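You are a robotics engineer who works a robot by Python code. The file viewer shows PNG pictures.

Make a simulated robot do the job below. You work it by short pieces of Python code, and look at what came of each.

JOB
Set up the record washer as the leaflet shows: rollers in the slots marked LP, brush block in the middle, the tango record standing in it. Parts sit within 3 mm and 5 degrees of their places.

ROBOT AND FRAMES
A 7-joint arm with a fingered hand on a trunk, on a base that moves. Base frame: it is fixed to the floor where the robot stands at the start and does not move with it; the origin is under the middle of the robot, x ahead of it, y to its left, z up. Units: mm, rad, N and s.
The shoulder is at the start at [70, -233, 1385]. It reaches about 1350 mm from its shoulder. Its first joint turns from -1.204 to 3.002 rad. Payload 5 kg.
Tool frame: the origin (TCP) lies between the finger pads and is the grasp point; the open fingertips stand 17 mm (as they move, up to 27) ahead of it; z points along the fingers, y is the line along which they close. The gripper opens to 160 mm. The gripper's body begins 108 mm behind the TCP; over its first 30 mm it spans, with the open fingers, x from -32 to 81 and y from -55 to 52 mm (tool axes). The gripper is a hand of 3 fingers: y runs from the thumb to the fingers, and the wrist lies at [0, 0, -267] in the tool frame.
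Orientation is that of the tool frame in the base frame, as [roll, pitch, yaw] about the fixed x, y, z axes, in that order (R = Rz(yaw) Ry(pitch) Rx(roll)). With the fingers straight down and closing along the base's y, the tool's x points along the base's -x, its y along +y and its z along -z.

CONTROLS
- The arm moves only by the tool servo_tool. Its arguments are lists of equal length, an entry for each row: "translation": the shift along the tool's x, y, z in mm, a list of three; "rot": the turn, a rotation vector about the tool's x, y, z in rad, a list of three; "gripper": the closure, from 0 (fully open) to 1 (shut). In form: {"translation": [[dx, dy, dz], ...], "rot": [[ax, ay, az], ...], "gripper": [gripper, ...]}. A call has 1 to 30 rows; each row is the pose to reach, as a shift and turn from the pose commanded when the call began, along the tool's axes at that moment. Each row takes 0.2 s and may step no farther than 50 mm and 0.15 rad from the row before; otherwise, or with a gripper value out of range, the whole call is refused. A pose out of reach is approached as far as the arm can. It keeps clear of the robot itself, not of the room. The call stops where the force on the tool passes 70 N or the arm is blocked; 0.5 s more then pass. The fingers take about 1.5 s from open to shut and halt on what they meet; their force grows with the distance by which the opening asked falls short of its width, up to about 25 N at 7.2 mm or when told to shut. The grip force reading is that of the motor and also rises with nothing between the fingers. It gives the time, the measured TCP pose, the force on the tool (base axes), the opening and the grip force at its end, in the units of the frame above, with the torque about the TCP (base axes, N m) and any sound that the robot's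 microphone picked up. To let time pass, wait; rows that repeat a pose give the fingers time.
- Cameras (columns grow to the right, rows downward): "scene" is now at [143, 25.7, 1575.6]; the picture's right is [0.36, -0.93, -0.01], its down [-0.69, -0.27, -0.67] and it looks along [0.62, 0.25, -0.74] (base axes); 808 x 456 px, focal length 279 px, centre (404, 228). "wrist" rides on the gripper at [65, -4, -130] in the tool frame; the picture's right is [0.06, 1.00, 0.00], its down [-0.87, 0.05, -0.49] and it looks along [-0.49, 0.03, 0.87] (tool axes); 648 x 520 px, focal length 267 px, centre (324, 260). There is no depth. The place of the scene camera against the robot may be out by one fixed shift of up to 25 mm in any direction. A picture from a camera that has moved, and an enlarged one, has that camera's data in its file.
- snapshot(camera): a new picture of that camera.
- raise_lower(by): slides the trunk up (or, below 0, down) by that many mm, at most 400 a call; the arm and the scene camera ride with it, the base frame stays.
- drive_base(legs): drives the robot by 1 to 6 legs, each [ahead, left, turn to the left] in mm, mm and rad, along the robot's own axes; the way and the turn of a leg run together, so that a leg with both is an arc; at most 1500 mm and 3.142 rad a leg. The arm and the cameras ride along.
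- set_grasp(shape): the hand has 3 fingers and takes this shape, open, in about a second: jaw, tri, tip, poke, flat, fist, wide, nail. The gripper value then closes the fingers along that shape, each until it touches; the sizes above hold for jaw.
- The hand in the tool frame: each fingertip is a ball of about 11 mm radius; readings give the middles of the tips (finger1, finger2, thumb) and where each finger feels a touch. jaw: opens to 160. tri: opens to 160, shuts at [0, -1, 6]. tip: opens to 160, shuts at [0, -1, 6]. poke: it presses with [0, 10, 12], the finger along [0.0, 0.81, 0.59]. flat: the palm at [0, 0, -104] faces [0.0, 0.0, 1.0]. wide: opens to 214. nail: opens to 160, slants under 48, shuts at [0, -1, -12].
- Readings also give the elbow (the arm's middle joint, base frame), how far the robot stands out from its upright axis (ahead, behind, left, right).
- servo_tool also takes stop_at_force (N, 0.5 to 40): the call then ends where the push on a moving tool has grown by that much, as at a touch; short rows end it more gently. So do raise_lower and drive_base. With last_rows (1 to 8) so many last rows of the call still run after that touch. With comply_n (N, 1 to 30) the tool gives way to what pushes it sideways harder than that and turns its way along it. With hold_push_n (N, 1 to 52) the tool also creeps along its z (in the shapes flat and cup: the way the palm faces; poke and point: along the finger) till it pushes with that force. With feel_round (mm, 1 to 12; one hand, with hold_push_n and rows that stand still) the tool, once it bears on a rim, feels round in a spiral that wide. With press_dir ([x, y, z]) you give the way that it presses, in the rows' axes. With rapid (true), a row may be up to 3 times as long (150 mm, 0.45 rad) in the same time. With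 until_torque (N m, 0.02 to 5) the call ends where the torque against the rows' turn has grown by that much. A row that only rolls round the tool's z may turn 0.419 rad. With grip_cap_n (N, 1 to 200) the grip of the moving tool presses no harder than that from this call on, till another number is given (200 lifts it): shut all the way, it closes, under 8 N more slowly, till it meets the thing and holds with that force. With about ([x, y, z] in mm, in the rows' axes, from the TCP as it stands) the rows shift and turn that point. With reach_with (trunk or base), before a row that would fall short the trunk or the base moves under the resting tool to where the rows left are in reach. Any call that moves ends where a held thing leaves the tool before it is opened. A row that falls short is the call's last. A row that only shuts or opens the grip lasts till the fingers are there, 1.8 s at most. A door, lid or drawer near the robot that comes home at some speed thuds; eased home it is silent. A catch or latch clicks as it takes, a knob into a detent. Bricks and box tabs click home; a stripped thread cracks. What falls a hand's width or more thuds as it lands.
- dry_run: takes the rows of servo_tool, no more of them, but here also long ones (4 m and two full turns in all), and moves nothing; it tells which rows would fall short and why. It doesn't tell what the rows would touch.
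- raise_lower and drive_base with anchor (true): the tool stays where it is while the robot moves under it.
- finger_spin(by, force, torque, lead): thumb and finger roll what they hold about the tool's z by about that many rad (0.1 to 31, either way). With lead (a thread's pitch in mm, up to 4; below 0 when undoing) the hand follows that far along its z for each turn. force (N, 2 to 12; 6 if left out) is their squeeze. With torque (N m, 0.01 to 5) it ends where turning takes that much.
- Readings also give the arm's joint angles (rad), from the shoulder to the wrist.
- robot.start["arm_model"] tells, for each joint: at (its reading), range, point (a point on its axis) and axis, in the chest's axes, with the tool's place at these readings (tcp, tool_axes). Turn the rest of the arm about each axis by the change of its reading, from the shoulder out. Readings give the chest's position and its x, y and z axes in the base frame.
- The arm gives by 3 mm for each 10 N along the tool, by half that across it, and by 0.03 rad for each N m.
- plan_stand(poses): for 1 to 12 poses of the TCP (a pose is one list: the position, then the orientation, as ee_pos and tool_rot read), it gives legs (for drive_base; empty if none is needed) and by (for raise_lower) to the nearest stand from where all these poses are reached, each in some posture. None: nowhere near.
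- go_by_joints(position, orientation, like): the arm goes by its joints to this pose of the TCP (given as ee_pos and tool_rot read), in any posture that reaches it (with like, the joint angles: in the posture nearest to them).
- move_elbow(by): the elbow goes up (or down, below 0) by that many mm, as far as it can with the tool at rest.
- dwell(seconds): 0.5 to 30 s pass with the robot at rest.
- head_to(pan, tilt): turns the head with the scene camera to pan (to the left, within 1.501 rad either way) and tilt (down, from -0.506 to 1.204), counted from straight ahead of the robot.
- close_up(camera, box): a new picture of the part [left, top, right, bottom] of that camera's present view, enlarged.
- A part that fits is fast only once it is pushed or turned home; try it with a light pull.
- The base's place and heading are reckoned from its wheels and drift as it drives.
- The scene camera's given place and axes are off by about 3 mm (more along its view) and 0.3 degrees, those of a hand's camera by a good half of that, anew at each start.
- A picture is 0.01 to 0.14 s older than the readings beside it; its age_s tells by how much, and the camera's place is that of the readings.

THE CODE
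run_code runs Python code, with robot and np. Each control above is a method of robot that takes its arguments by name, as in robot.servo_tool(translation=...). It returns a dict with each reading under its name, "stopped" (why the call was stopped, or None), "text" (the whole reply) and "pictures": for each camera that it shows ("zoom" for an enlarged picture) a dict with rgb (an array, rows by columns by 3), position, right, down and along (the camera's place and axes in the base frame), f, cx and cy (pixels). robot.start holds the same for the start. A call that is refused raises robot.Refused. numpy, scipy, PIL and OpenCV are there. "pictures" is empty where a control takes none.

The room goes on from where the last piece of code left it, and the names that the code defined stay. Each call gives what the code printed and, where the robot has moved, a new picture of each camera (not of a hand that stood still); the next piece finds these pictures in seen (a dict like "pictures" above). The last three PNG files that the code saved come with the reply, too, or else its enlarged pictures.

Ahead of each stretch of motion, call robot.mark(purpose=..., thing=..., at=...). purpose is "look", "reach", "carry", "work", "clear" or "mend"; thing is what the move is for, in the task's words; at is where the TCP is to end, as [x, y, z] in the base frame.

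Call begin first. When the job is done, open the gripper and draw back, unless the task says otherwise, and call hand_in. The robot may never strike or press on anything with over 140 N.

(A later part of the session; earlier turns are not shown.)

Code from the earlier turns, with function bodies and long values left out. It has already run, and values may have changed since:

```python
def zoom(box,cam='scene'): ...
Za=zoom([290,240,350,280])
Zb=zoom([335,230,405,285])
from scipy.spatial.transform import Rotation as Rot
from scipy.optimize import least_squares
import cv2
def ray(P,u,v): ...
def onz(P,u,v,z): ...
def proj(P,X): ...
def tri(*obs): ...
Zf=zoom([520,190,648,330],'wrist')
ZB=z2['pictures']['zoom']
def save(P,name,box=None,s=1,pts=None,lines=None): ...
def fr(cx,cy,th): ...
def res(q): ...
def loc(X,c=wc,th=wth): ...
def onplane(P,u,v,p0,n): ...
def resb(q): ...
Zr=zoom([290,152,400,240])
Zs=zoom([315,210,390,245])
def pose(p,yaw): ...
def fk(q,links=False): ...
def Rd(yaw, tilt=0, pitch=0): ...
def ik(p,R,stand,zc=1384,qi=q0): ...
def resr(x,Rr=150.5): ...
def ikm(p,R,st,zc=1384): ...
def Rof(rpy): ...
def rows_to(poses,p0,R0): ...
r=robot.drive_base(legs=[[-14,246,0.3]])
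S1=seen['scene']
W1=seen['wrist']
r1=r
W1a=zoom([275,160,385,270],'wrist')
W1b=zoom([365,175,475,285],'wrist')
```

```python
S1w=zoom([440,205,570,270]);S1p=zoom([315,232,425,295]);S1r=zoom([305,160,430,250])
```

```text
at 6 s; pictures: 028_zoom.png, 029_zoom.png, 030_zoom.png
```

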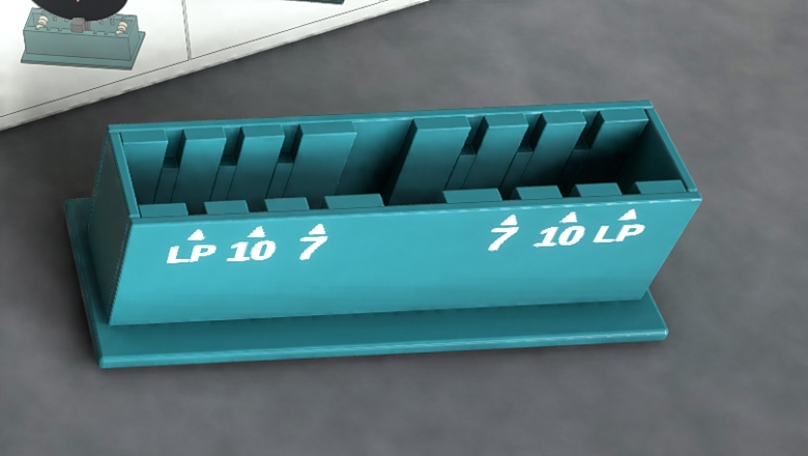

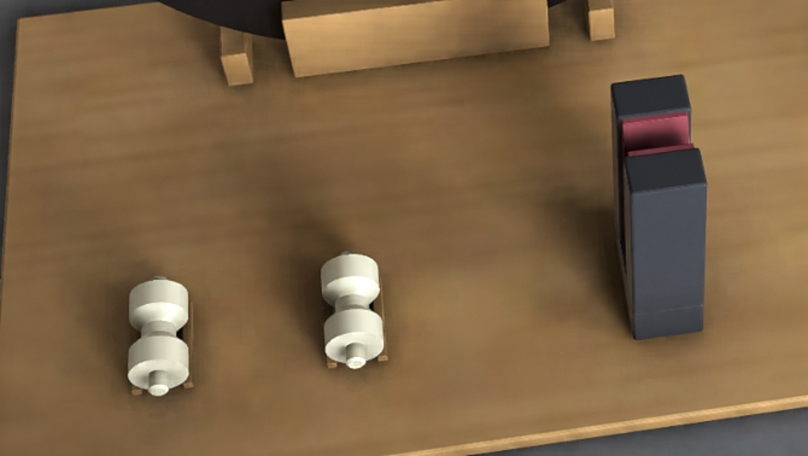

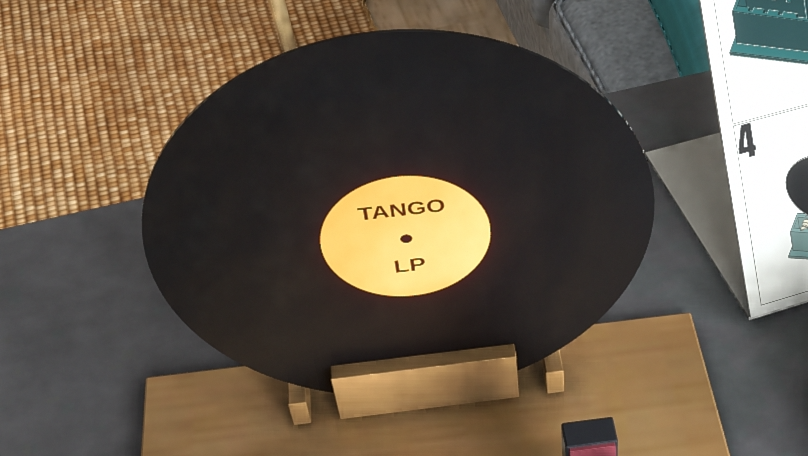

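```python
def chest(r):
    return np.array(r['chest position']),np.array(r['chest axes']).T
def fkw(q,r):
    c,Rc=chest(r);p,R,L=fk(q,True);return c+Rc@p,Rc@R,L@Rc.T+c
def ikw(p,R,r,qi):
    c,Rc=chest(r);pc=Rc.T@(np.array(p)-c);Rr=Rc.T@R
    return ik(pc+[0,0,0],Rr,(0,0,0),0,np.array(qi))
qa=np.array(r1['joint angles']);print(fkw(qa,r1)[0],r1['ee_pos'])
for tp in [(590,150,1150),(560,280,1150),(530,400,1100)]:
    qb,e=ikw(tp,Rd(.27),r1,[1.9,.5,-2.1,2,-1.1,.1,1.4]);print(tp,qb,e)
    for s in np.linspace(0,1,9):
        p,R,L=fkw(qa+(qb-qa)*s,r1);print('   ',p,R[:,2],'elbow',L[3])
# washer from two wrist + scene views
print(tri((W1a,416,229),(Zf,480,274)))
```

```text
[ 623.26 -113.86 1176.62] [627.8, -117.7, 1172.2]
(590, 150, 1150) [ 2.28  0.86 -2.19  2.27 -1.25  0.31  1.35] 0.012513232192946517
    [ 623.26 -113.86 1176.62] [ 0. -0. -1.] elbow [ 322.29 -405.23 1644.05]
    [ 596.56 -145.57 1146.71] [ 0.    0.14 -0.99] elbow [ 263.48 -464.99 1572.43]
    [ 579.39 -118.99 1104.15] [-0.01  0.3  -0.95] elbow [ 248.21 -494.9  1482.91]
    [ 573.04  -48.76 1072.16] [-0.06  0.42 -0.9 ] elbow [ 277.4  -494.14 1402.18]
    [ 569.42   40.25 1061.8 ] [-0.13  0.48 -0.87] elbow [ 340.21 -466.64 1354.07]
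    [ 562.85  121.26 1069.68] [-0.18  0.46 -0.87] elbow [ 416.91 -420.02 1353.94]
    [ 557.47  173.09 1086.72] [-0.2   0.36 -0.91] elbow [ 483.8  -363.78 1405.53]
    [ 564.36  183.77 1110.33] [-0.14  0.2  -0.97] elbow [ 518.69 -307.21 1500.64]
    [ 590.02  150.05 1149.97] [-0.  0. -1.] elbow [ 505.46 -257.62 1621.49]
(560, 280, 1150) [ 2.21  0.61 -2.1   2.23 -1.15  0.33  1.59] 0.009300193623287658
    [ 623.26 -113.86 1176.62] [ 0. -0. -1.] elbow [ 322.29 -405.23 1644.05]
    [ 599.91 -132.25 1139.07] [ 0.    0.18 -0.98] elbow [ 268.24 -469.15 1556.12]
    [ 587.86  -84.78 1093.9 ] [-0.02  0.37 -0.93] elbow [ 264.21 -494.69 1451.84]
    [ 583.76   10.4  1067.23] [-0.08  0.51 -0.86] elbow [ 309.6  -481.34 1362.82]
    [ 574.93  123.7  1067.63] [-0.17  0.57 -0.8 ] elbow [ 389.68 -434.59 1316.16]
    [ 555.05  224.43 1085.12] [-0.25  0.53 -0.81] elbow [ 479.75 -364.36 1327.72]
    [ 533.35  289.75 1104.14] [-0.27  0.41 -0.87] elbow [ 551.79 -282.56 1398.64]
    [ 530.06  308.6  1120.59] [-0.19  0.22 -0.96] elbow [ 581.38 -200.46 1515.86]
    [ 560.03  280.06 1149.97] [-0.  0. -1.] elbow [ 553.11 -126.51 1655.99]
(530, 400, 1100) [ 2.09  0.37 -2.05  2.14 -1.09  0.27  1.75] 0.006472095327120637
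    [ 623.26 -113.86 1176.62] [ 0. -0. -1.] elbow [ 322.29 -405.23 1644.05]
    [ 604.73 -125.84 1127.66] [ 0.    0.21 -0.98] elbow [ 273.4  -472.42 1540.26]
    [ 597.54  -64.2  1073.88] [-0.03  0.42 -0.91] elbow [ 278.35 -492.8  1421.34]
    [ 595.26   51.33 1044.54] [-0.1   0.57 -0.82] elbow [ 335.39 -466.13 1322.26]
    [ 581.58  187.29 1047.46] [-0.21  0.62 -0.75] elbow [ 427.07 -399.33 1272.22]
    [ 549.05  308.61 1067.81] [-0.31  0.57 -0.76] elbow [ 525.53 -304.55 1287.05]
    [ 510.85  389.66 1083.73] [-0.33  0.43 -0.84] elbow [ 600.3  -196.1  1365.65]
    [ 496.12  419.48 1087.9 ] [-0.23  0.23 -0.95] elbow [ 626.36  -87.35 1491.3 ]
    [ 530.03  400.07 1099.96] [-0.  0. -1.] elbow [ 590.04   11.81 1636.79]
(array([675.15, -56.71, 909.04]), [0.9, 0.9])
at 6 s; pictures: none, as the robot has not moved
```

```python
tp=(565,240,1140)
qb,e=ikw(tp,Rd(.27),r1,[1.9,.5,-2.1,2,-1.1,.1,1.4]);print(qb)
robot.mark(purpose='reach',thing='roller',at=list(tp))
try:
    r=robot.go_by_joints(position=list(tp),orientation=Rot.from_matrix(Rd(.27)).as_euler('xyz').tolist(),like=qb.tolist());print(r['text'])
except robot.Refused as ex: print('refused',ex)
```

```text
[ 2.21  0.69 -2.12  2.26 -1.18  0.3   1.53]
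time_s: 17.4
ee_pos: [566.4, 239.5, 1139.7]
tool_rot: [3.14, -0.004, -2.874]
force: [0.1, -0.1, 0.6]
moment: [-0.01, -0.03, -0.01]
opening: 160.1
grasp_force: 0.1
shape: jaw
fingertips: [[14.7, 89.9, 5.8], [-15.2, 90.6, 6.0], [-0.1, -91.5, 4.5]]
joint angles: [2.18, 0.7, -2.065, 2.265, -1.22, 0.298, 1.541]
elbow: [547.8, -171.1, 1629.4]
trunk travel left (down, up): [-775.0, 165.0]
robot x, y, heading: [-53.0, 238.8, 0.31]
stands out: [638.0, 280.0, 280.0, 670.0]
chest position: [-44.4, 235.4, 1384.9]
chest axes: [[0.9538, 0.3005, -0.004], [-0.3005, 0.9538, 0.0038], [0.0049, -0.0024, 1.0]]
head pan, tilt: [-0.201, 0.85]
at 17 s; pictures: scene, wrist
```

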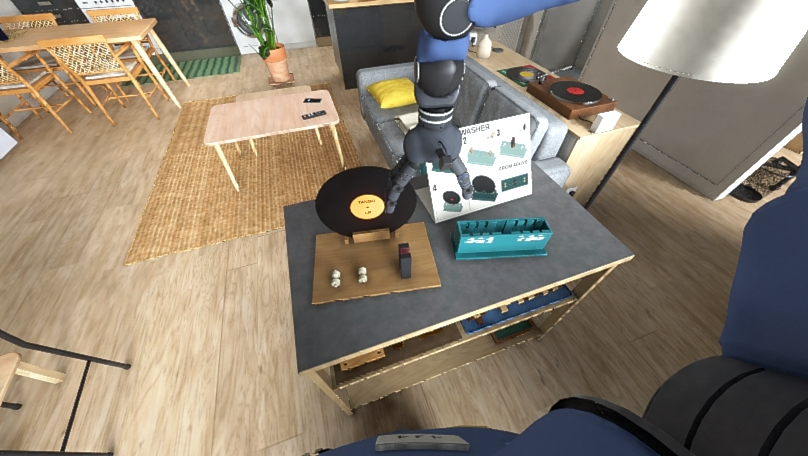

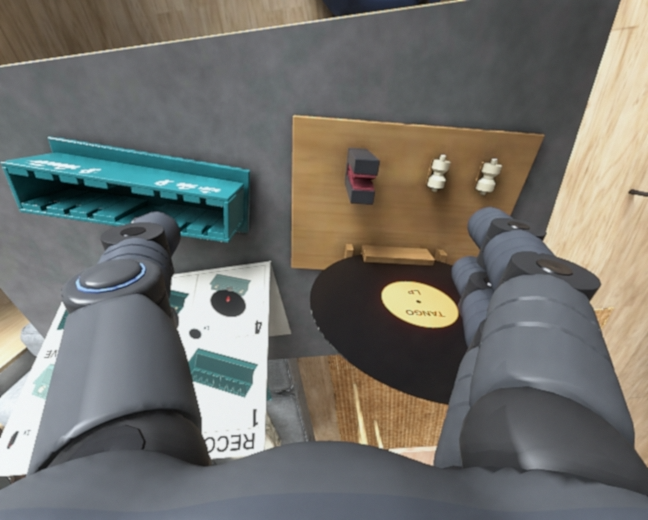

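```python
S2=seen['scene'];W2=seen['wrist'];r2=r
print({a:b for a,b in W2.items() if a!='rgb'});print({a:b for a,b in S2.items() if a!='rgb'})
W2a=zoom([0,125,135,235],'wrist');W2b=zoom([135,145,265,250],'wrist');W2c=zoom([410,135,520,220],'wrist')
```

```text
{'position': array([ 504.4,  217.7, 1270.9]), 'right': array([-0.32,  0.95,  0.  ]), 'down': array([0.83, 0.28, 0.49]), 'along': array([ 0.46,  0.16, -0.87]), 'f': 267.2, 'cx': 324.0, 'cy': 260.0, 'age_s': 0.111}
{'position': array([  98.6,  260.3, 1574.7]), 'right': array([ 0.1 , -0.99, -0.  ]), 'down': array([-0.75, -0.08, -0.66]), 'along': array([ 0.65,  0.07, -0.75]), 'f': 278.9, 'cx': 404.0, 'cy': 228.0, 'age_s': 0.114}
at 17 s; pictures: 033_zoom.png, 034_zoom.png, 035_zoom.png
```

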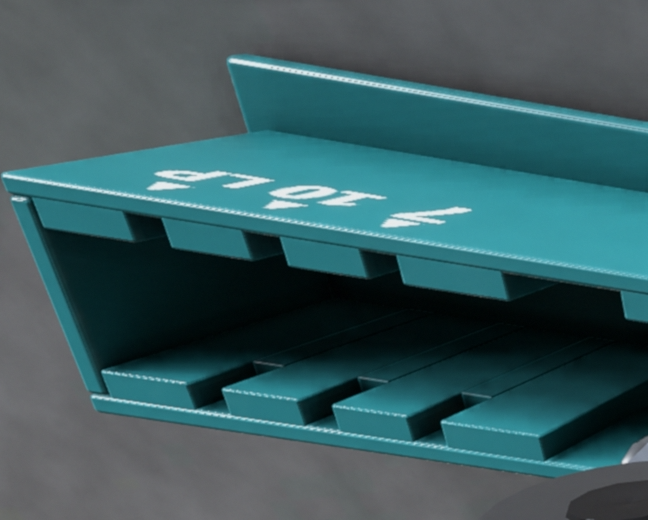

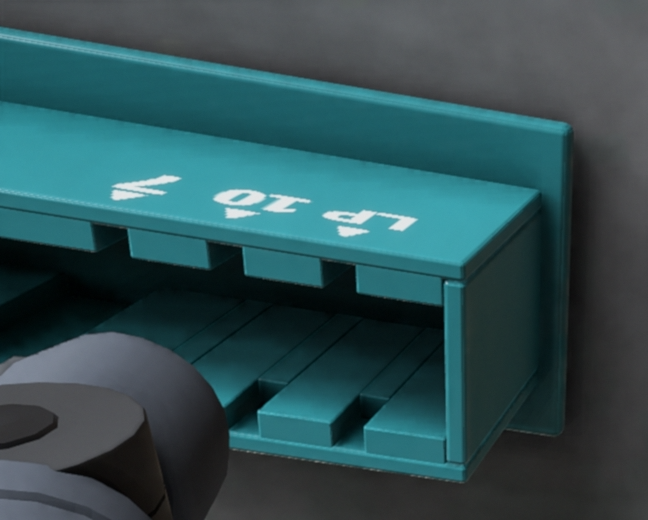

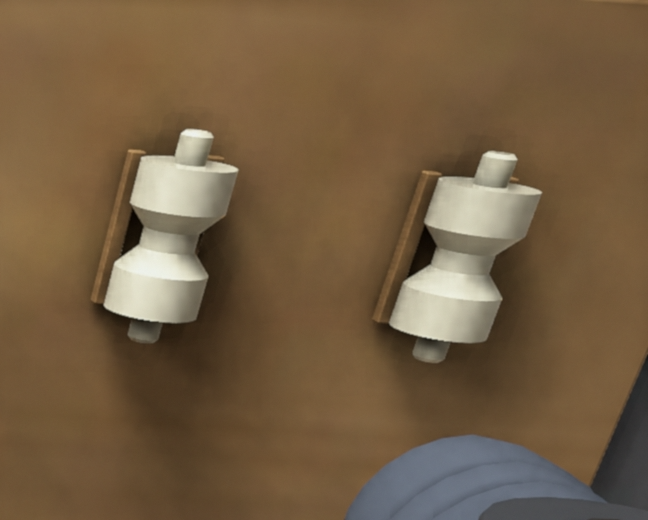

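```python
W2d=zoom([310,130,420,218],'wrist');W2e=zoom([295,235,495,410],'wrist');S2h=zoom([370,90,500,220])
```

```text
at 17 s; pictures: 036_zoom.png, 037_zoom.png, 038_zoom.png
```

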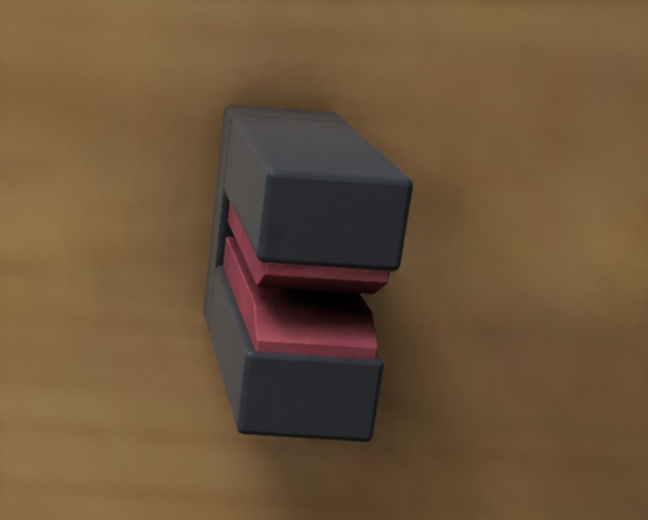

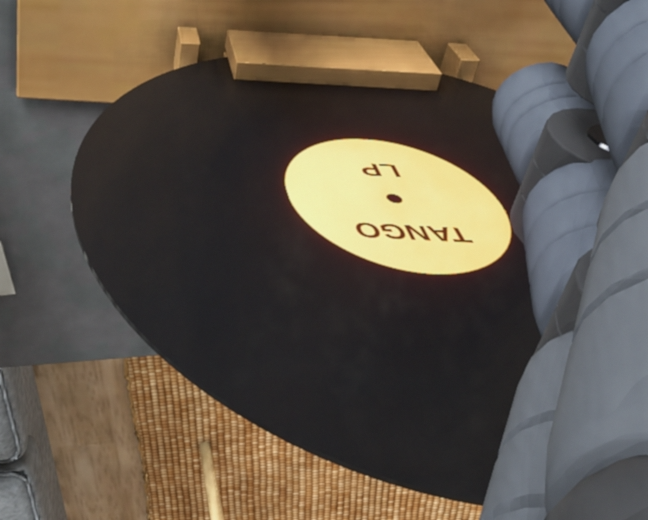

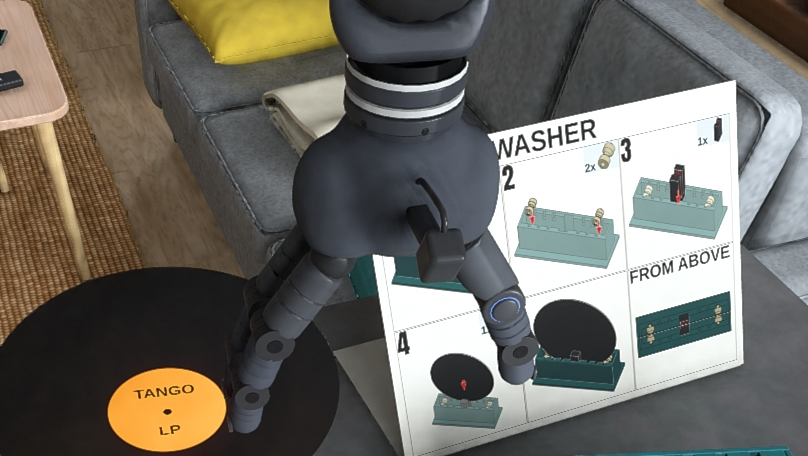

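```python
names=['cx','cy','th','ztop','L','W','wi','wall','s3','s2','s1','sw','cw','H','Lb','Wb','t','sd']
def wpt(m,key):
    g=dict(zip(names,m));side,k=key
    bs=[-(g['L']/2-g['wall']),-(g['s3']+g['sw']/2),-(g['s3']-g['sw']/2),-(g['s2']+g['sw']/2),-(g['s2']-g['sw']/2),-(g['s1']+g['sw']/2),-(g['s1']-g['sw']/2),-g['cw']/2]
    bs=bs+[-x for x in bs[::-1]]
    if side in 'nf': p=((-1 if side=='n' else 1)*g['wi']/2,bs[k],g['ztop'])
    elif side in 'NF': p=((-1 if side=='N' else 1)*g['W']/2,k*g['L']/2,g['ztop'])
    elif side=='B': p=(-g['W']/2,k*g['L']/2,g['ztop']-g['H']+g['t'])
    elif side=='P': p=(-g['Wb']/2,k*g['Lb']/2,g['ztop']-g['H'])
    elif side=='s': p=(g['wi']/2,bs[k],g['ztop']-g['sd'])
    return fr(*m[:3])(p)
obs={'W1a':(W1a,{('n',0):(138,220),('n',1):(209,234),('n',2):(237,239),('n',3):(302,252),('n',4):(328,257),('n',5):(393,270),('n',6):(418,275),('n',7):(502,292),('n',8):(591,309),
 ('f',0):(120,336),('f',1):(189,349),('f',2):(215,354),('f',3):(276,367),('f',4):(301,371),('f',5):(362,383),('f',6):(388,388),('f',7):(467,402),('f',8):(554,419),('f',9):(632,433),('N',-1):(123,180),('F',-1):(97,367),('B',-1):(150,113),('P',-1):(139,46),('s',1):(194,325),('s',3):(277,341),('s',5):(361,357)}),
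'W1b':(W1b,{('n',7):(77,221),('n',8):(168,238),('n',9):(249,255),('n',10):(275,260),('n',11):(333,272),('n',12):(359,277),('n',13):(417,289),('n',14):(443,294),('n',15):(505,306),
 ('f',7):(42,331),('f',8):(129,348),('f',9):(205,362),('f',10):(231,367),('f',11):(288,378),('f',12):(311,383),('f',13):(367,393),('f',14):(392,398),('f',15):(454,409),('N',1):(539,275),('F',1):(455,441),('B',1):(442,190),('P',1):(478,137)}),
'W2a':(W2a,{('n',0):(45,229),('n',1):(135,242),('n',2):(172,247),('n',3):(252,260),('n',4):(288,266),('n',5):(368,278),('n',6):(403,284),('n',7):(508,300),('n',8):(625,319),
 ('f',0):(102,371),('f',1):(186,384),('f',2):(222,389),('f',3):(298,401),('f',4):(332,405),('f',5):(409,417),('f',6):(441,421),('f',7):(541,436),('N',-1):(0,174),('F',-1):(95,411),('B',-1):(247,131),('P',-1):(229,55)}),
'W2b':(W2b,{('n',9):(96,251),('n',10):(131,256),('n',11):(210,269),('n',12):(245,274),('n',13):(323,287),('n',14):(357,292),('n',15):(443,305),
 ('f',12):(258,413),('f',13):(331,424),('f',14):(365,428),('f',15):(444,440),('N',1):(464,266),('F',1):(466,483),('B',1):(540,189),('P',1):(572,122)})}
def resw(m,obs=obs):
    return np.concatenate([(proj(P,wpt(m,k))-uv) for P,o in obs.values() for k,uv in o.items()])
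m0=[715,0,.17,915,285,64,42,4,108,79,49,9,31,94,300,108,7,22]
fw=least_squares(resw,m0,loss='soft_l1');mw=fw.x
print(dict(zip(names,np.round(mw,3))));print(np.abs(fw.fun).mean())
for n,(P,o) in obs.items(): print(n,np.mean([proj(P,wpt(mw,k))-uv for k,uv in o.items()],0),np.std([proj(P,wpt(mw,k))-uv for k,uv in o.items()],0))
```

```text
{'cx': np.float64(701.421), 'cy': np.float64(-4.549), 'th': np.float64(0.163), 'ztop': np.float64(914.253), 'L': np.float64(284.185), 'W': np.float64(66.965), 'wi': np.float64(41.329), 'wall': np.float64(6.248), 's3': np.float64(108.258), 's2': np.float64(78.231), 's1': np.float64(48.124), 'sw': np.float64(9.162), 'cw': np.float64(31.134), 'H': np.float64(85.948), 'Lb': np.float64(299.414), 'Wb': np.float64(110.444), 't': np.float64(5.796), 'sd': np.float64(20.566)}
1.2017153746737956
W1a [ 0.07 -1.  ] [1.03 1.01]
W1b [ 0.32 -1.55] [0.9  0.87]
W2a [0.65 1.35] [3.16 1.13]
W2b [-0.4   2.19] [0.71 1.47]
at 17 s; pictures: none, as the robot has not moved
```

```python
def adj(P,dp,dr,local=True):
    M=np.stack([P['right'],P['down'],P['along']],1)
    Q=dict(P)
    if local: M2=M@Rot.from_rotvec(dr).as_matrix();Q['position']=P['position']+M@dp
    else: M2=Rot.from_rotvec(dr).as_matrix()@M;Q['position']=P['position']+dp
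    Q['right'],Q['down'],Q['along']=M2.T;return Q
obs['S1w']=(S1w,{('N',1):(131,220),('N',-1):(702,196),('F',1):(108,125),('F',-1):(651,100),('B',1):(108,325),('B',-1):(642,298),('P',1):(100,368),('P',-1):(668,338),
  ('f',15):(123,142),('f',14):(167,140),('f',13):(186,139),('f',12):(226,138),('f',11):(244,137),('f',10):(285,135),('f',9):(303,134),('f',8):(357,132),('f',7):(415,129),('f',6):(469,126),('f',5):(487,125),('f',4):(528,123),('f',3):(546,123),('f',2):(586,121),('f',1):(604,120),('f',0):(648,118),
  ('n',14):(186,203),('n',13):(205,202),('n',12):(247,200),('n',11):(265,199),('n',10):(308,197),('n',9):(326,196),('n',8):(382,194),('n',7):(443,191),('n',6):(498,188),('n',5):(517,187),('n',4):(558,185),('n',3):(577,184),('n',2):(618,183),('n',1):(636,182)})
obs['ZB']=(ZB,{('P',1):(105,311),('P',-1):(662,403),('B',1):(125,274),('B',-1):(647,359),('N',1):(132,178),('N',-1):(696,267),('F',1):(150,89),('F',-1):(686,169)})
# other points: name -> list of (picture key, uv)
pics={'W1a':W1a,'W1b':W1b,'W2a':W2a,'W2b':W2b,'W2c':W2c,'W2d':W2d,'W2e':W2e,'S1w':S1w,'S1p':S1p,'S1r':S1r,'ZB':ZB,'Za':Za,'Zb':Zb,'Zr':Zr}
grp=lambda k:'S0' if k[0]=='Z' else k[:2]
free={'r1pin':[('S1p',(158,390)),('Za',(189,318)),('W2c',(499,155))],'r2pin':[('S1p',(356,363)),('Za',(472,342)),('W2c',(198,132))],
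 'hole':[('S1r',(405.5,238.5)),('Zr',(403,251.5)),('W2e',(394,198))],
 'bNL':[('S1p',(631,193)),('Zb',(308,207)),('W2d',(413,180))],'bNR':[('S1p',(707,182)),('Zb',(393,212)),('W2d',(268,171))],
 'bFL':[('S1p',(611,84)),('Zb',(339,85)),('W2d',(371,441))],'bFR':[('S1p',(684,74)),('Zb',(421,91)),('W2d',(237,433))],
 'bNLb':[('S1p',(634,339)),('Zb',(344,377)),('W2d',(338,113))],'bNRb':[('S1p',(703,331)),('Zb',(422,383)),('W2d',(224,106))]}
G=['W1','W2','S1','S0']
def cams(x):
    wm=x[:6];out={}
    for k,P in pics.items():
        g=grp(k);d=x[6+6*G.index(g):12+6*G.index(g)]
        Q=adj(P,wm[:3],wm[3:]) if g[0]=='W' else P
        out[k]=adj(Q,d[:3],d[3:],False)
    return out
def bres(x):
    C=cams(x);n=6+6*len(G);m=x[n:n+18];pts=x[n+18:].reshape(-1,3);R=[]
    for k,(P,o) in obs.items():
        R+= [(proj(C[k],wpt(m,kk))-uv)/1.5 for kk,uv in o.items()]
    for X,(nm,ol) in zip(pts,free.items()):
        R+=[(proj(C[k],X)-uv)/1.5 for k,uv in ol]
    R+=[x[:3]/1.5,x[3:6]/.003]
    for i,g in enumerate(G):
        d=x[6+6*i:12+6*i];R+=[d[:3]/(.5 if g[0]=='W' else 20),d[3:]/(.001 if g[0]=='W' else .007)]
    return np.concatenate(R)
x0=np.r_[np.zeros(6+6*len(G)),mw,np.concatenate([tri(*[(pics[k],*uv) for k,uv in ol])[0] for ol in free.values()])]
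B=least_squares(bres,x0,loss='soft_l1',x_scale='jac');x=B.x;n=6+6*len(G)
print('wm',x[:3],x[3:6]*1000)
for i,g in enumerate(G): print(g,x[6+6*i:9+6*i],x[9+6*i:12+6*i]*1000)
mw=x[n:n+18];print({a:round(float(b),3) for a,b in zip(names,mw)});FP=dict(zip(free,x[n+18:].reshape(-1,3)))
for k,v in FP.items(): print(k,v)
print(np.abs(B.fun).mean());C=cams(x)
```

```text
wm [ 0.14  0.1  -0.03] [-4.35  0.08 -2.14]
W1 [-0.09 -0.02 -0.06] [-0.87 -0.01  0.73]
W2 [0.09 0.03 0.07] [ 0.88 -0.32 -0.46]
S1 [-1.97 -9.64 -8.84] [-4.3  -4.97 -0.06]
S0 [ -3.89 -18.55  -6.47] [-0.04 -4.84 -3.41]
{'cx': 703.332, 'cy': -3.873, 'th': 0.165, 'ztop': 914.53, 'L': 284.31, 'W': 66.541, 'wi': 41.297, 'wall': 6.176, 's3': 108.353, 's2': 78.294, 's1': 48.106, 'sw': 9.175, 'cw': 31.092, 'H': 87.498, 'Lb': 299.641, 'Wb': 110.708, 't': 6.002, 'sd': 21.306}
r1pin [483.84 487.22 842.38]
r2pin [504.31 410.17 842.96]
hole [680.61 417.14 980.06]
bNL [533.51 299.47 936.89]
bNR [541.36 271.12 937.52]
bFL [585.95 313.9  936.22]
bFR [593.83 285.48 936.24]
bNLb [533.98 299.65 830.75]
bNRb [542.15 271.27 829.59]
0.4429462267712958
at 17 s; pictures: none, as the robot has not moved
```

```python
def sdf_poly(P,V):
    # P (...,2), V closed polygon
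    d=np.full(P.shape[:-1],1e9);ins=np.zeros(P.shape[:-1],bool)
    for a,b in zip(V,np.roll(V,-1,0)):
        e=b-a;w=P-a;t=np.clip((w@e)/(e@e),0,1);d=np.minimum(d,np.linalg.norm(w-t[...,None]*e,axis=-1))
        c=((a[1]>P[...,1])!=(b[1]>P[...,1]))&(P[...,0]<a[0]+(P[...,1]-a[1])*e[0]/(e[1] if abs(e[1])>1e-9 else 1e-9))
        ins^=c
    return np.where(ins,-d,d)
def rprof(sh):
    rp,Lp,R,Lb,s1,rw,s0=sh
    up=[(-Lp,rp-.7),(-Lp+.7,rp),(-Lb,rp),(-Lb,R),(-s1,R),(-s0,rw),(s0,rw),(s1,R),(Lb,R),(Lb,rp),(Lp-.7,rp),(Lp,rp-.7)]
    return np.array(up+[(s,-r) for s,r in up[::-1]])
def rdist(P,uv,c,ax,sh):
    D=P['along']+np.outer((uv[:,0]-P['cx'])/P['f'],P['right'])+np.outer((uv[:,1]-P['cy'])/P['f'],P['down']);D/=np.linalg.norm(D,axis=1)[:,None]
    o=P['position'];t0=D@(c-o);V=rprof(sh)
    def ev(T):
        X=o+D[:,None,:]*T[...,None]-c;s=X@ax;rr=np.linalg.norm(X-s[...,None]*ax,axis=-1);return sdf_poly(np.stack([s,rr],-1),V)
    T=t0[:,None]+np.linspace(-30,30,41);d=ev(T);tb=T[np.arange(len(T)),d.argmin(1)]
    return ev(tb[:,None]+np.linspace(-1.5,1.5,21)).min(1)
def rcont(P,seed,thr=0.72,step=6):
    im=cv2.GaussianBlur(P['rgb'].astype(np.float32),(0,0),.8);m=((im[...,2]/(im[...,0]+1))>thr).astype(np.uint8)
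    nn,lab=cv2.connectedComponents(m);m=(lab==lab[seed[1],seed[0]]).astype(np.uint8)
    c=max(cv2.findContours(m,cv2.RETR_EXTERNAL,cv2.CHAIN_APPROX_NONE)[0],key=len)[:,0,:].astype(float);return c[::step]
RC={1:[('W2c',rcont(W2c,(480,205))),('S1p',rcont(S1p,(158,350))),('Za',rcont(Za,(205,265),step=8))],2:[('W2c',rcont(W2c,(180,190))),('S1p',rcont(S1p,(352,325))),('Za',rcont(Za,(487,285),step=8))]}
def rres(y):
    R=[]
    for i in (1,2):
        p=y[7+4*(i-1):11+4*(i-1)]
        R+=[rdist(C[k],uv,p[:3],np.array([np.cos(p[3]),np.sin(p[3]),0]),y[:7]) for k,uv in RC[i]]
    return np.concatenate(R)
fr_=least_squares(rres,[4,26,13,19,8,7,3,509,494,843,.27,530,417,843,.27],loss='soft_l1',f_scale=.3,diff_step=None,x_scale=[1]*7+[1,1,1,.03]*2)
y=fr_.x;print(y[:7],y[7:11],y[11:],y[10],y[14],np.abs(fr_.fun).mean());RSH=y[:7]
save(W2c,'a.png',s=1.5,pts=np.r_[RC[1][0][1],RC[2][0][1]])
```

```text
[ 3.69 26.73 11.8  19.06  8.04  6.96  2.81] [508.95 493.91 843.02   0.27] [529.88 417.18 842.34   0.26] 0.2671229725120737 0.26387593996660963 0.22155690677734577
at 17 s; pictures: a.png
```

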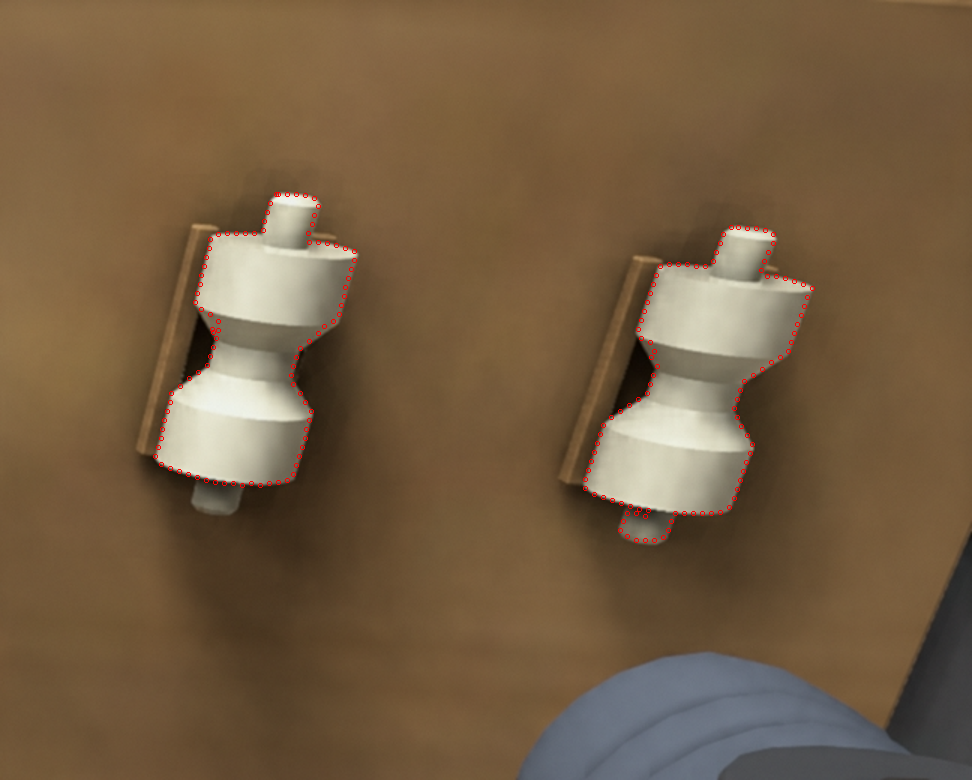

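```python
from scipy.interpolate import CubicSpline, PchipInterpolator
from scipy.spatial.transform import Slerp, RotationSpline
cmd={'p':np.array(tp,float),'R':Rd(.27),'g':0.}
last=r2
def meas(r=None):
    r=r or last; return np.array(r['ee_pos']),Rof(r['tool_rot'])
def plan(way,step=40,rstep=.13,nmin=2,ease=True):
    P=np.array([cmd['p']]+[w[0] for w in way],float);Rs=Rot.from_matrix([cmd['R']]+[w[1] for w in way])
    Gs=[cmd['g']]
    for w in way: Gs.append(w[2] if len(w)>2 and w[2] is not None else Gs[-1])
    seg=np.maximum(np.linalg.norm(np.diff(P,axis=0),axis=1)/step,(Rs[:-1].inv()*Rs[1:]).magnitude()/rstep)+1e-3
    s=np.r_[0,np.cumsum(seg)];fp=PchipInterpolator(s,P) if len(way)>1 else (lambda u:P[0]+np.outer(u/s[-1],P[1]-P[0]));fR=Slerp(s,Rs)
    u=np.linspace(0,s[-1],400);PP=fp(u);RR=fR(np.clip(u,0,s[-1]))
    d=np.r_[0,np.cumsum(np.maximum(np.linalg.norm(np.diff(PP,axis=0),axis=1)/step,(RR[:-1].inv()*RR[1:]).magnitude()/rstep)+1e-9)]
    n=max(nmin,int(np.ceil(d[-1]))+(2 if ease else 0))
    w=np.ones(n)
    if ease and n>=5: w[0]=.5;w[-1]=.3;w[-2]=.7
    c=np.cumsum(w)/w.sum()*d[-1];uu=np.clip(np.interp(c,d,u),0,s[-1])
    return list(zip(fp(uu),fR(uu).as_matrix())),np.interp(uu,s,Gs).tolist()
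def brief(r):
    print({k:r.get(k) for k in ('stopped','ee_pos','tool_rot','force','moment','opening','grasp_force','fingertips','joint angles')})
    for l in r['text'].split('\n'):
        if l.split(':')[0] not in ('time_s','ee_pos','tool_rot','force','moment','opening','grasp_force','fingertips','joint angles','shape','elbow','trunk travel left (down, up)','robot x, y, heading','stands out','chest position','chest axes','head pan, tilt'): print('  |',l)
def send(poses,gs,dry=False,**kw):
    global last
    T,Q=rows_to(poses,cmd['p'],cmd['R'])
    if dry: print(len(T),'rows:',robot.dry_run(translation=T,rot=Q,gripper=gs)['text']);return
    r=robot.servo_tool(translation=T,rot=Q,gripper=gs,**kw);last=r
    if r['stopped']: cmd['p'],cmd['R']=meas(r)
    else: cmd['p'],cmd['R']=np.array(poses[-1][0],float),poses[-1][1]
    cmd['g']=gs[-1];brief(r);return r
def move(way,dry=False,step=40,rstep=.13,nmin=2,ease=True,**kw):
    ps,gs=plan(way,step,rstep,nmin,ease);return send(ps,gs,dry,**kw)
way=[((538,385,1060),Rd(.265),.6),((529.4,419,905),Rd(.265),.775)]
move(way,dry=True)
robot.mark(purpose='reach',thing='roller',at=[529.4,419,854])
r=move(way)
```

```text
11 rows: every row is in reach
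fingertips at the last pose, as now bent (base frame): [[491.0, 502.0, 899.0], [520.0, 510.0, 899.0], [553.0, 330.0, 900.0]]
{'stopped': None, 'ee_pos': [529.9, 418.2, 904.4], 'tool_rot': [3.14, -0.005, -2.874], 'force': [-0.6, 0.5, -0.4], 'moment': [0.01, 0.0, -0.01], 'opening': 39.1, 'grasp_force': 12.1, 'fingertips': [[15.2, 25.3, 5.0], [-14.9, 25.1, 6.0], [-0.1, -33.4, 4.9]], 'joint angles': [1.785, 0.3, -2.124, 2.032, -1.045, -0.023, 1.705]}
  | joints allow a turn about the tool's z of: [1.396, -4.712]
at 20 s; pictures: scene, wrist
```

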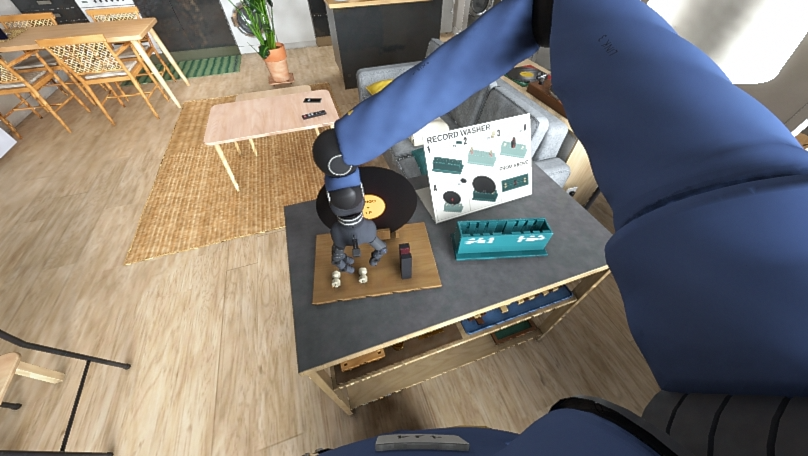

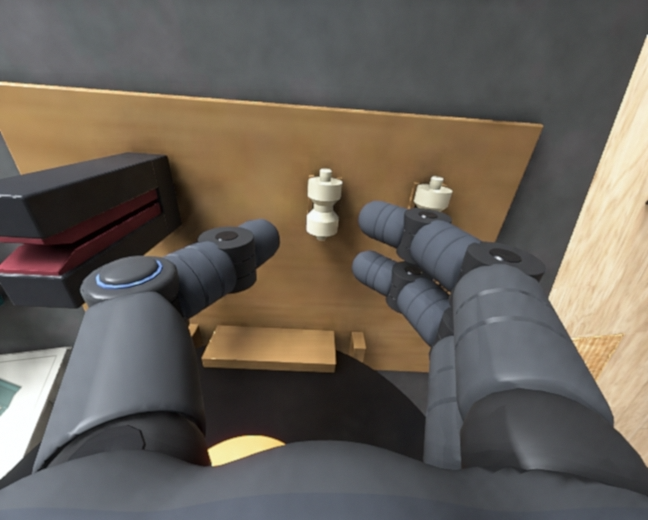

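```python
S3=seen['scene'];W3=seen['wrist'];r3=r
W3a=zoom([265,155,385,255],'wrist');S3h=zoom([310,215,420,295]);W3b=zoom([70,190,330,340],'wrist')
```

```text
at 20 s; pictures: 042_zoom.png, 043_zoom.png, 044_zoom.png
```

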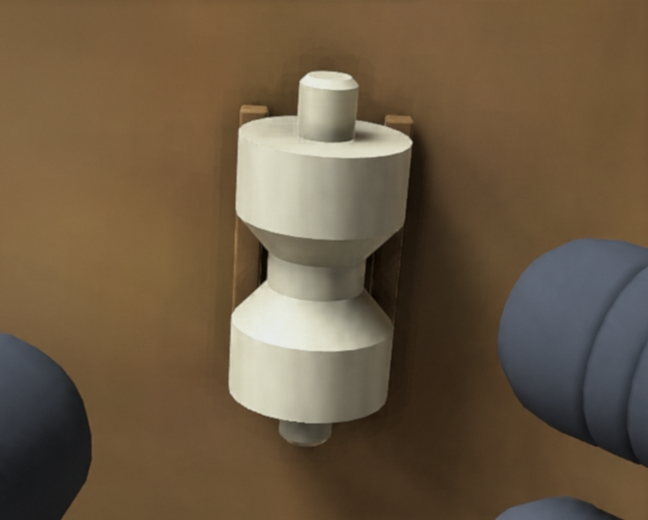

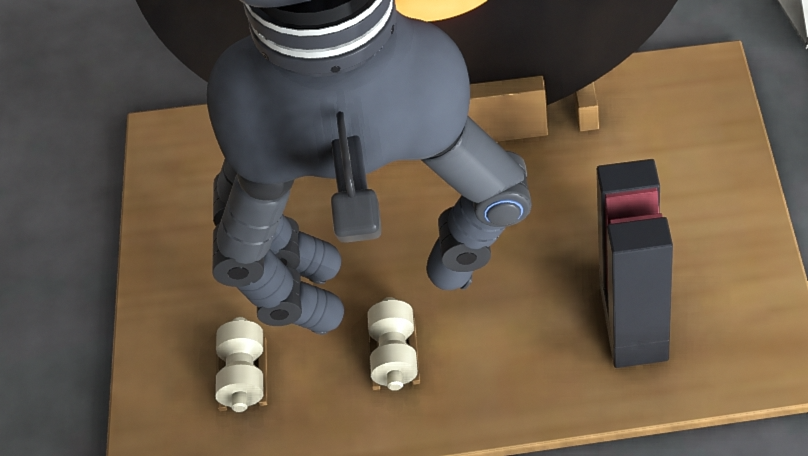

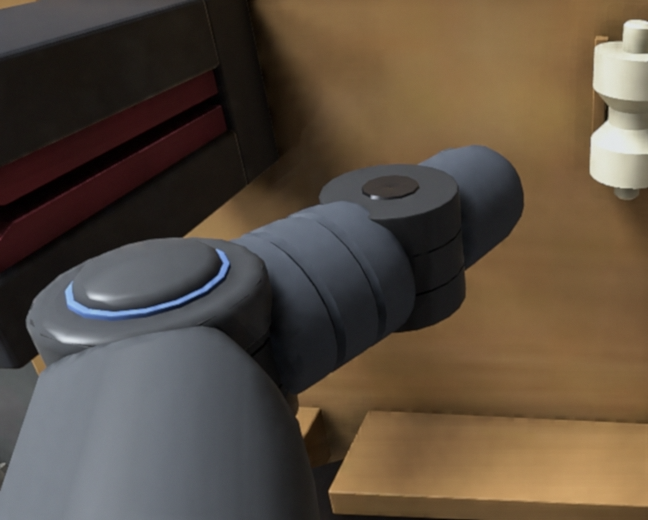

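```python
WM=x[:6].copy();SD=x[6+12:6+18].copy()
wadj=lambda P:adj(P,WM[:3],WM[3:])
sadj=lambda P:adj(P,SD[:3],SD[3:],False)
def intool(P,r):
    p,R=meas(r);Q=dict(P);Q['position']=R.T@(P['position']-p)
    for k in('right','down','along'):Q[k]=R.T@P[k]
    return Q
Wt=intool(wadj(W3),r3);Wbt=intool(wadj(W3b),r3);St=intool(sadj(S3h),r3);ex=np.array([1.,0,0])
print(Wt['position'],St['position'])
for nm,P,uv,suv,xs in [('thumb dist',Wbt,(390,187),(466,258),(11,13)),('thumb mid',Wbt,(150,277),(503,212),(15,19)),('f dist',Wt,(426,218),(279,314),(26,28)),('f mid',Wt,(505,257),(238,272),(28,30))]:
    print(nm,[onplane(P,*uv,(xx,0,0),ex) for xx in xs],[onplane(St,*suv,(xx,0,0),ex) for xx in xs],tri((P,*uv),(St,*suv)))
for xx in (11,13): print('dist hub rim',onplane(Wbt,320,198,(xx,0,0),ex),onplane(Wbt,458,190,(xx,0,0),ex),'lower rim',onplane(Wbt,465,292,(-xx,0,0),ex))
print('mid hub rim',onplane(Wbt,28,320,(15,0,0),ex),onplane(Wbt,268,275,(15,0,0),ex))
print('tips',proj(Wt,np.array(r3['fingertips'])),proj(St,np.array(r3['fingertips'])))
def fitroller(obsl,p0,yaw0,fixz=None):
    def f(p):
        ax=np.array([np.cos(p[3])*np.cos(p[4]),np.sin(p[3])*np.cos(p[4]),np.sin(p[4])])
        R=[rdist(P,uv,p[:3],ax,RSH) for P,uv in obsl]
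        if fixz is not None: R.append([p[4]*300]); 
        return np.concatenate(R)
    s=least_squares(f,[*p0,yaw0,0],loss='soft_l1',f_scale=.3,x_scale=[1,1,1,.03,.03]);return s.x,np.abs(s.fun).mean()
c3=rcont(W3a,(320,190),step=8)
print(fitroller([(wadj(W3a),c3)],(530,417,843),.265,1))
print(fitroller([(wadj(W3a),c3),(C['W2c'],RC[2][0][1])],(530,417,843),.265,1))
```

```text
[  64.11   -5.15 -132.07] [ 464.3   -44.   -659.91]
thumb dist [array([ 11.  , -46.08, -21.83]), array([ 13.  , -44.53, -25.98])] [array([ 11.  , -42.19, -21.12]), array([ 13.  , -42.2 , -23.94])] (array([ 15.57, -42.68, -29.18]), [1.0, 1.0])
thumb mid [array([ 15.  , -63.67, -60.48]), array([ 19.  , -58.9 , -66.31])] [array([ 15.  , -61.94, -59.6 ]), array([ 19.  , -61.78, -64.94])] (array([ 16.74, -61.88, -62.46]), [0.3, 0.3])
f dist [array([ 26.  ,  40.69, -24.24]), array([ 28.  ,  38.29, -29.9 ])] [array([ 26.  ,  48.87, -16.84]), array([ 28.  ,  48.45, -19.78])] (array([18.24, 50.01, -4.22]), [0.9, 0.9])
f mid [array([ 28.  ,  52.48, -60.64]), array([ 30.  ,  49.29, -64.59])] [array([ 28.  ,  60.97, -57.6 ]), array([ 30.  ,  60.49, -60.36])] (array([ 21.6 ,  62.49, -48.42]), [0.2, 0.2])
dist hub rim [ 11.   -56.19 -27.82] [ 11.   -33.91 -21.42] lower rim [-11.   -33.87 -21.91]
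dist hub rim [ 13.   -54.27 -31.74] [ 13.   -32.83 -25.59] lower rim [-13.   -34.63 -18.98]
mid hub rim [ 15.   -71.15 -70.41] [ 15.   -49.78 -58.57]
tips [[374.92 215.67]
 [366.36 262.77]
 [266.79 235.21]] [[333.93 313.62]
 [332.08 264.85]
 [450.08 272.23]]
(array([531.12, 416.45, 840.7 ,   0.26,   0.  ]), np.float64(0.33767806582234783))
(array([529.92, 416.19, 844.42,   0.26,   0.  ]), np.float64(0.35717454369663415))
at 20 s; pictures: none, as the robot has not moved
```

```python
W3c=zoom([0,135,200,315],'wrist');W3d=zoom([400,105,560,235],'wrist');W3e=zoom([190,300,390,400],'wrist')
```

```text
at 20 s; pictures: 045_zoom.png, 046_zoom.png, 047_zoom.png
```

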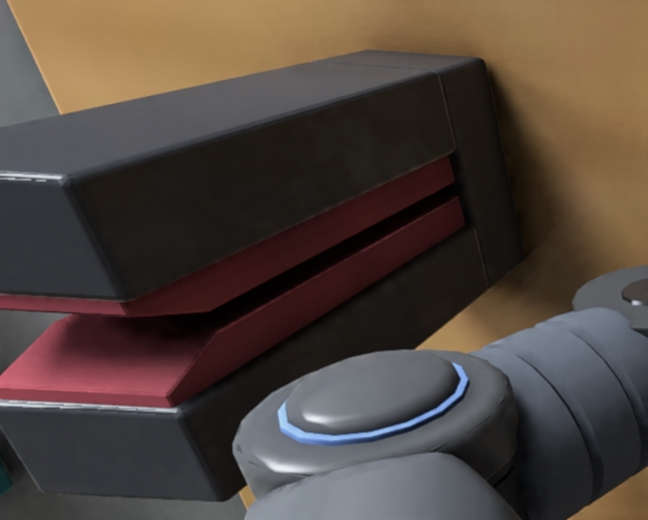

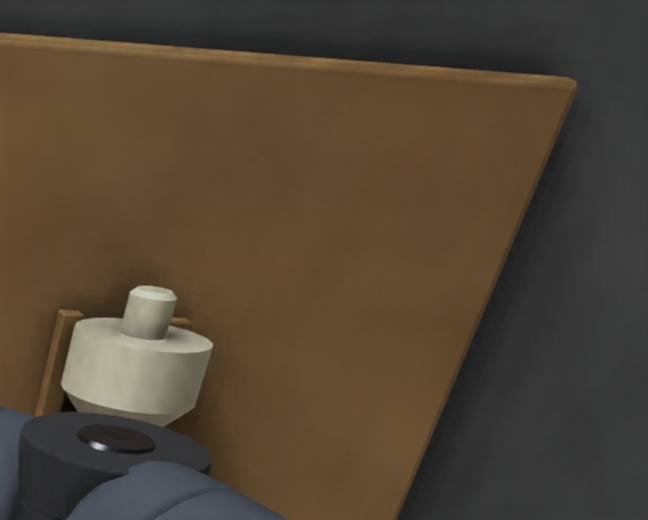

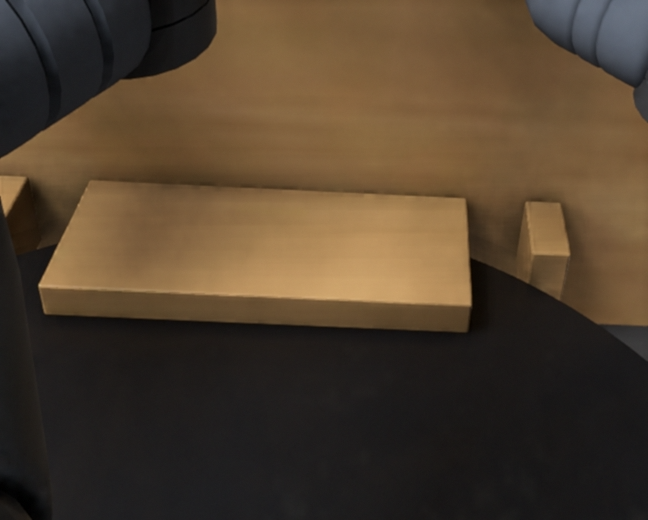

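```python
pics.update(W3a=W3a,W3c=W3c,W3d=W3d,W3e=W3e,Zs=Zs)
free['bNL'].append(('W3c',(66,178)));free['bFL'].append(('W3c',(224,501)));free['bFR'].append(('W3c',(42,492)));free['bNLb'].append(('W3c',(484,58)));free['bNRb'].append(('W3c',(367,50)))
free['r1pin'].append(('W3d',(153,290)));free['r2pin'].append(('W3a',(329,77)))
free['sRb']=[('W3e',(89,181)),('W2e',(228,30)),('S1p',(549,46)),('Zs',(571,311))]
free['sLb']=[('W3e',(466,199)),('W2e',(417,41)),('S1p',(296,77)),('Zs',(211,284))]
free['sRt']=[('W3e',(39,286)),('W2e',(229,63)),('S1r',(516,357)),('Zs',(560,224))]
free['sLt']=[('W3e',(472,305)),('W2e',(441,74)),('S1r',(334,378)),('Zs',(187,198))]
G=['W1','W2','S1','S0','W3']
def solve():
    global x,mw,FP,C,WM,SD
    x0=np.r_[np.zeros(6+6*len(G)),mw,np.concatenate([tri(*[(pics[k],*uv) for k,uv in ol])[0] for ol in free.values()])]
    B=least_squares(bres,x0,loss='soft_l1',x_scale='jac');x=B.x;n=6+6*len(G)
    print('wm',x[:3],x[3:6]*1000)
    for i,g in enumerate(G): print(g,x[6+6*i:9+6*i],x[9+6*i:12+6*i]*1000)
    mw=x[n:n+18];print({a:round(float(b),3) for a,b in zip(names,mw)});FP=dict(zip(free,x[n+18:].reshape(-1,3)))
    C=cams(x);WM=x[:6].copy();SD=x[18:24].copy()
    for k,v in FP.items(): print(k,v,[np.round(proj(C[kk],v)-uv,1).tolist() for kk,uv in free[k]])
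solve()
RC[2].append(('W3a',c3))
fr_=least_squares(rres,y,loss='soft_l1',f_scale=.3,x_scale=[1]*7+[1,1,1,.03]*2)
y=fr_.x;print(y[:7],y[7:11],y[11:],y[10],y[14],np.abs(fr_.fun).mean());RSH=y[:7]
print('in tool', meas(r3)[1].T@(y[11:14]-meas(r3)[0]))
```

```text
wm [ 0.15  0.12 -0.01] [-4.59  0.06 -1.86]
W1 [-0.12  0.09 -0.02] [-0.62  0.01  1.05]
W2 [ 0.15 -0.21  0.12] [ 0.35 -0.44 -0.35]
S1 [ -1.45 -11.86  -8.25] [-2.62 -4.66  1.24]
S0 [ -1.38 -18.51  -5.68] [-0.58 -2.54 -2.71]
W3 [-0.02  0.12 -0.09] [ 0.21  0.07 -0.25]
{'cx': 703.093, 'cy': -3.815, 'th': 0.165, 'ztop': 915.427, 'L': 283.758, 'W': 66.408, 'wi': 41.221, 'wall': 6.153, 's3': 108.15, 's2': 78.148, 's1': 48.016, 'sw': 9.158, 'cw': 31.038, 'H': 87.34, 'Lb': 299.05, 'Wb': 110.453, 't': 5.978, 'sd': 21.272}
r1pin [484.06 486.54 842.7 ] [[0.9, 0.6], [0.6, 0.1], [-0.0, -0.2], [0.7, 0.5]]
r2pin [504.64 409.83 843.12] [[-0.1, -0.1], [-0.2, 0.2], [0.0, 0.4], [-0.2, -0.1]]
hole [680.65 416.59 980.47] [[0.1, -0.3], [-0.1, 0.5], [0.0, 0.1]]
bNL [533.78 298.99 937.67] [[0.7, 0.5], [-0.2, -0.5], [0.2, 1.0], [-0.0, -0.6]]
bNR [541.46 270.62 938.4 ] [[1.3, 0.2], [-0.1, 0.1], [0.4, 0.3]]
bFL [585.58 313.02 937.91] [[0.1, -1.2], [0.8, -0.2], [0.3, -1.0], [0.2, 0.1]]
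bFR [593.6  284.83 937.53] [[0.0, -0.6], [0.5, 0.0], [0.2, -0.6], [0.1, 0.1]]
bNLb [534.16 299.18 831.43] [[0.0, 0.8], [-0.4, -1.0], [-0.4, -0.0], [0.1, -0.1]]
bNRb [542.24 270.82 830.24] [[0.4, -0.3], [-0.1, 0.6], [0.3, -0.2], [-0.1, 0.5]]
sRb [687.68 356.23 831.75] [[0.2, -0.4], [-1.2, -0.2], [0.7, -0.9], [-0.9, -0.1]]
sLb [656.2  471.   832.11] [[-0.7, -0.2], [-0.0, -0.2], [-1.2, 0.2], [0.0, -0.3]]
sRt [689.77 356.22 871.06] [[0.1, 0.1], [5.1, 0.3], [0.6, -1.3], [0.5, 0.8]]
sLt [657.11 471.72 872.11] [[-0.8, 0.2], [-0.5, 0.2], [-3.1, 0.9], [-0.3, 0.0]]
[ 3.62 26.72 11.74 19.02  8.02  6.87  2.8 ] [509.25 493.55 843.07   0.27] [530.19 416.51 843.02   0.26] 0.26707099426345654 0.2637158960093298 0.269848373371043
in tool [-0.14 -1.8  61.38]
at 20 s; pictures: none, as the robot has not moved
```

```python
def rel(dp,R=None):
    # shift by dp (base axes) from the commanded pose
    return cmd['p']+np.array(dp,float)
pm,Rm=meas();goal=y[11:14]-Rm@np.array([0,-4,8.4]);print(goal)
pg=rel(goal-pm);Rg=cmd['R']
robot.mark(purpose='reach',thing='roller',at=goal.tolist())
p0=cmd['p'].copy()
ps=[(p0+(pg-p0)*np.array([a,a,b]),Rg) for a,b in((.6,.3),(1,.65),(1,.9),(1,1))]+[(pg,Rg)]*2
r=send(ps,[.775]*4+[1,1],grip_cap_n=10)
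```

```text
[529.18 420.37 851.43]
{'stopped': None, 'ee_pos': [528.0, 420.8, 851.0], 'tool_rot': [3.14, -0.004, -2.874], 'force': [0.4, -0.3, 0.4], 'moment': [-0.02, 0.03, -0.02], 'opening': 16.4, 'grasp_force': 6.6, 'fingertips': [[15.0, 16.0, 5.8], [-15.3, 16.7, 5.6], [-0.1, -21.0, 4.0]], 'joint angles': [1.716, 0.274, -2.166, 1.981, -1.004, -0.082, 1.679]}
  | mean force: [0.0, 0.46, -0.02]
  | touch: [[15.1, 8.5, 9.3], [-14.6, 7.3, 9.3], [-0.9, -13.6, 7.0]]
  | joints allow a turn about the tool's z of: [1.396, -4.712]
at 23 s; pictures: scene, wrist
```

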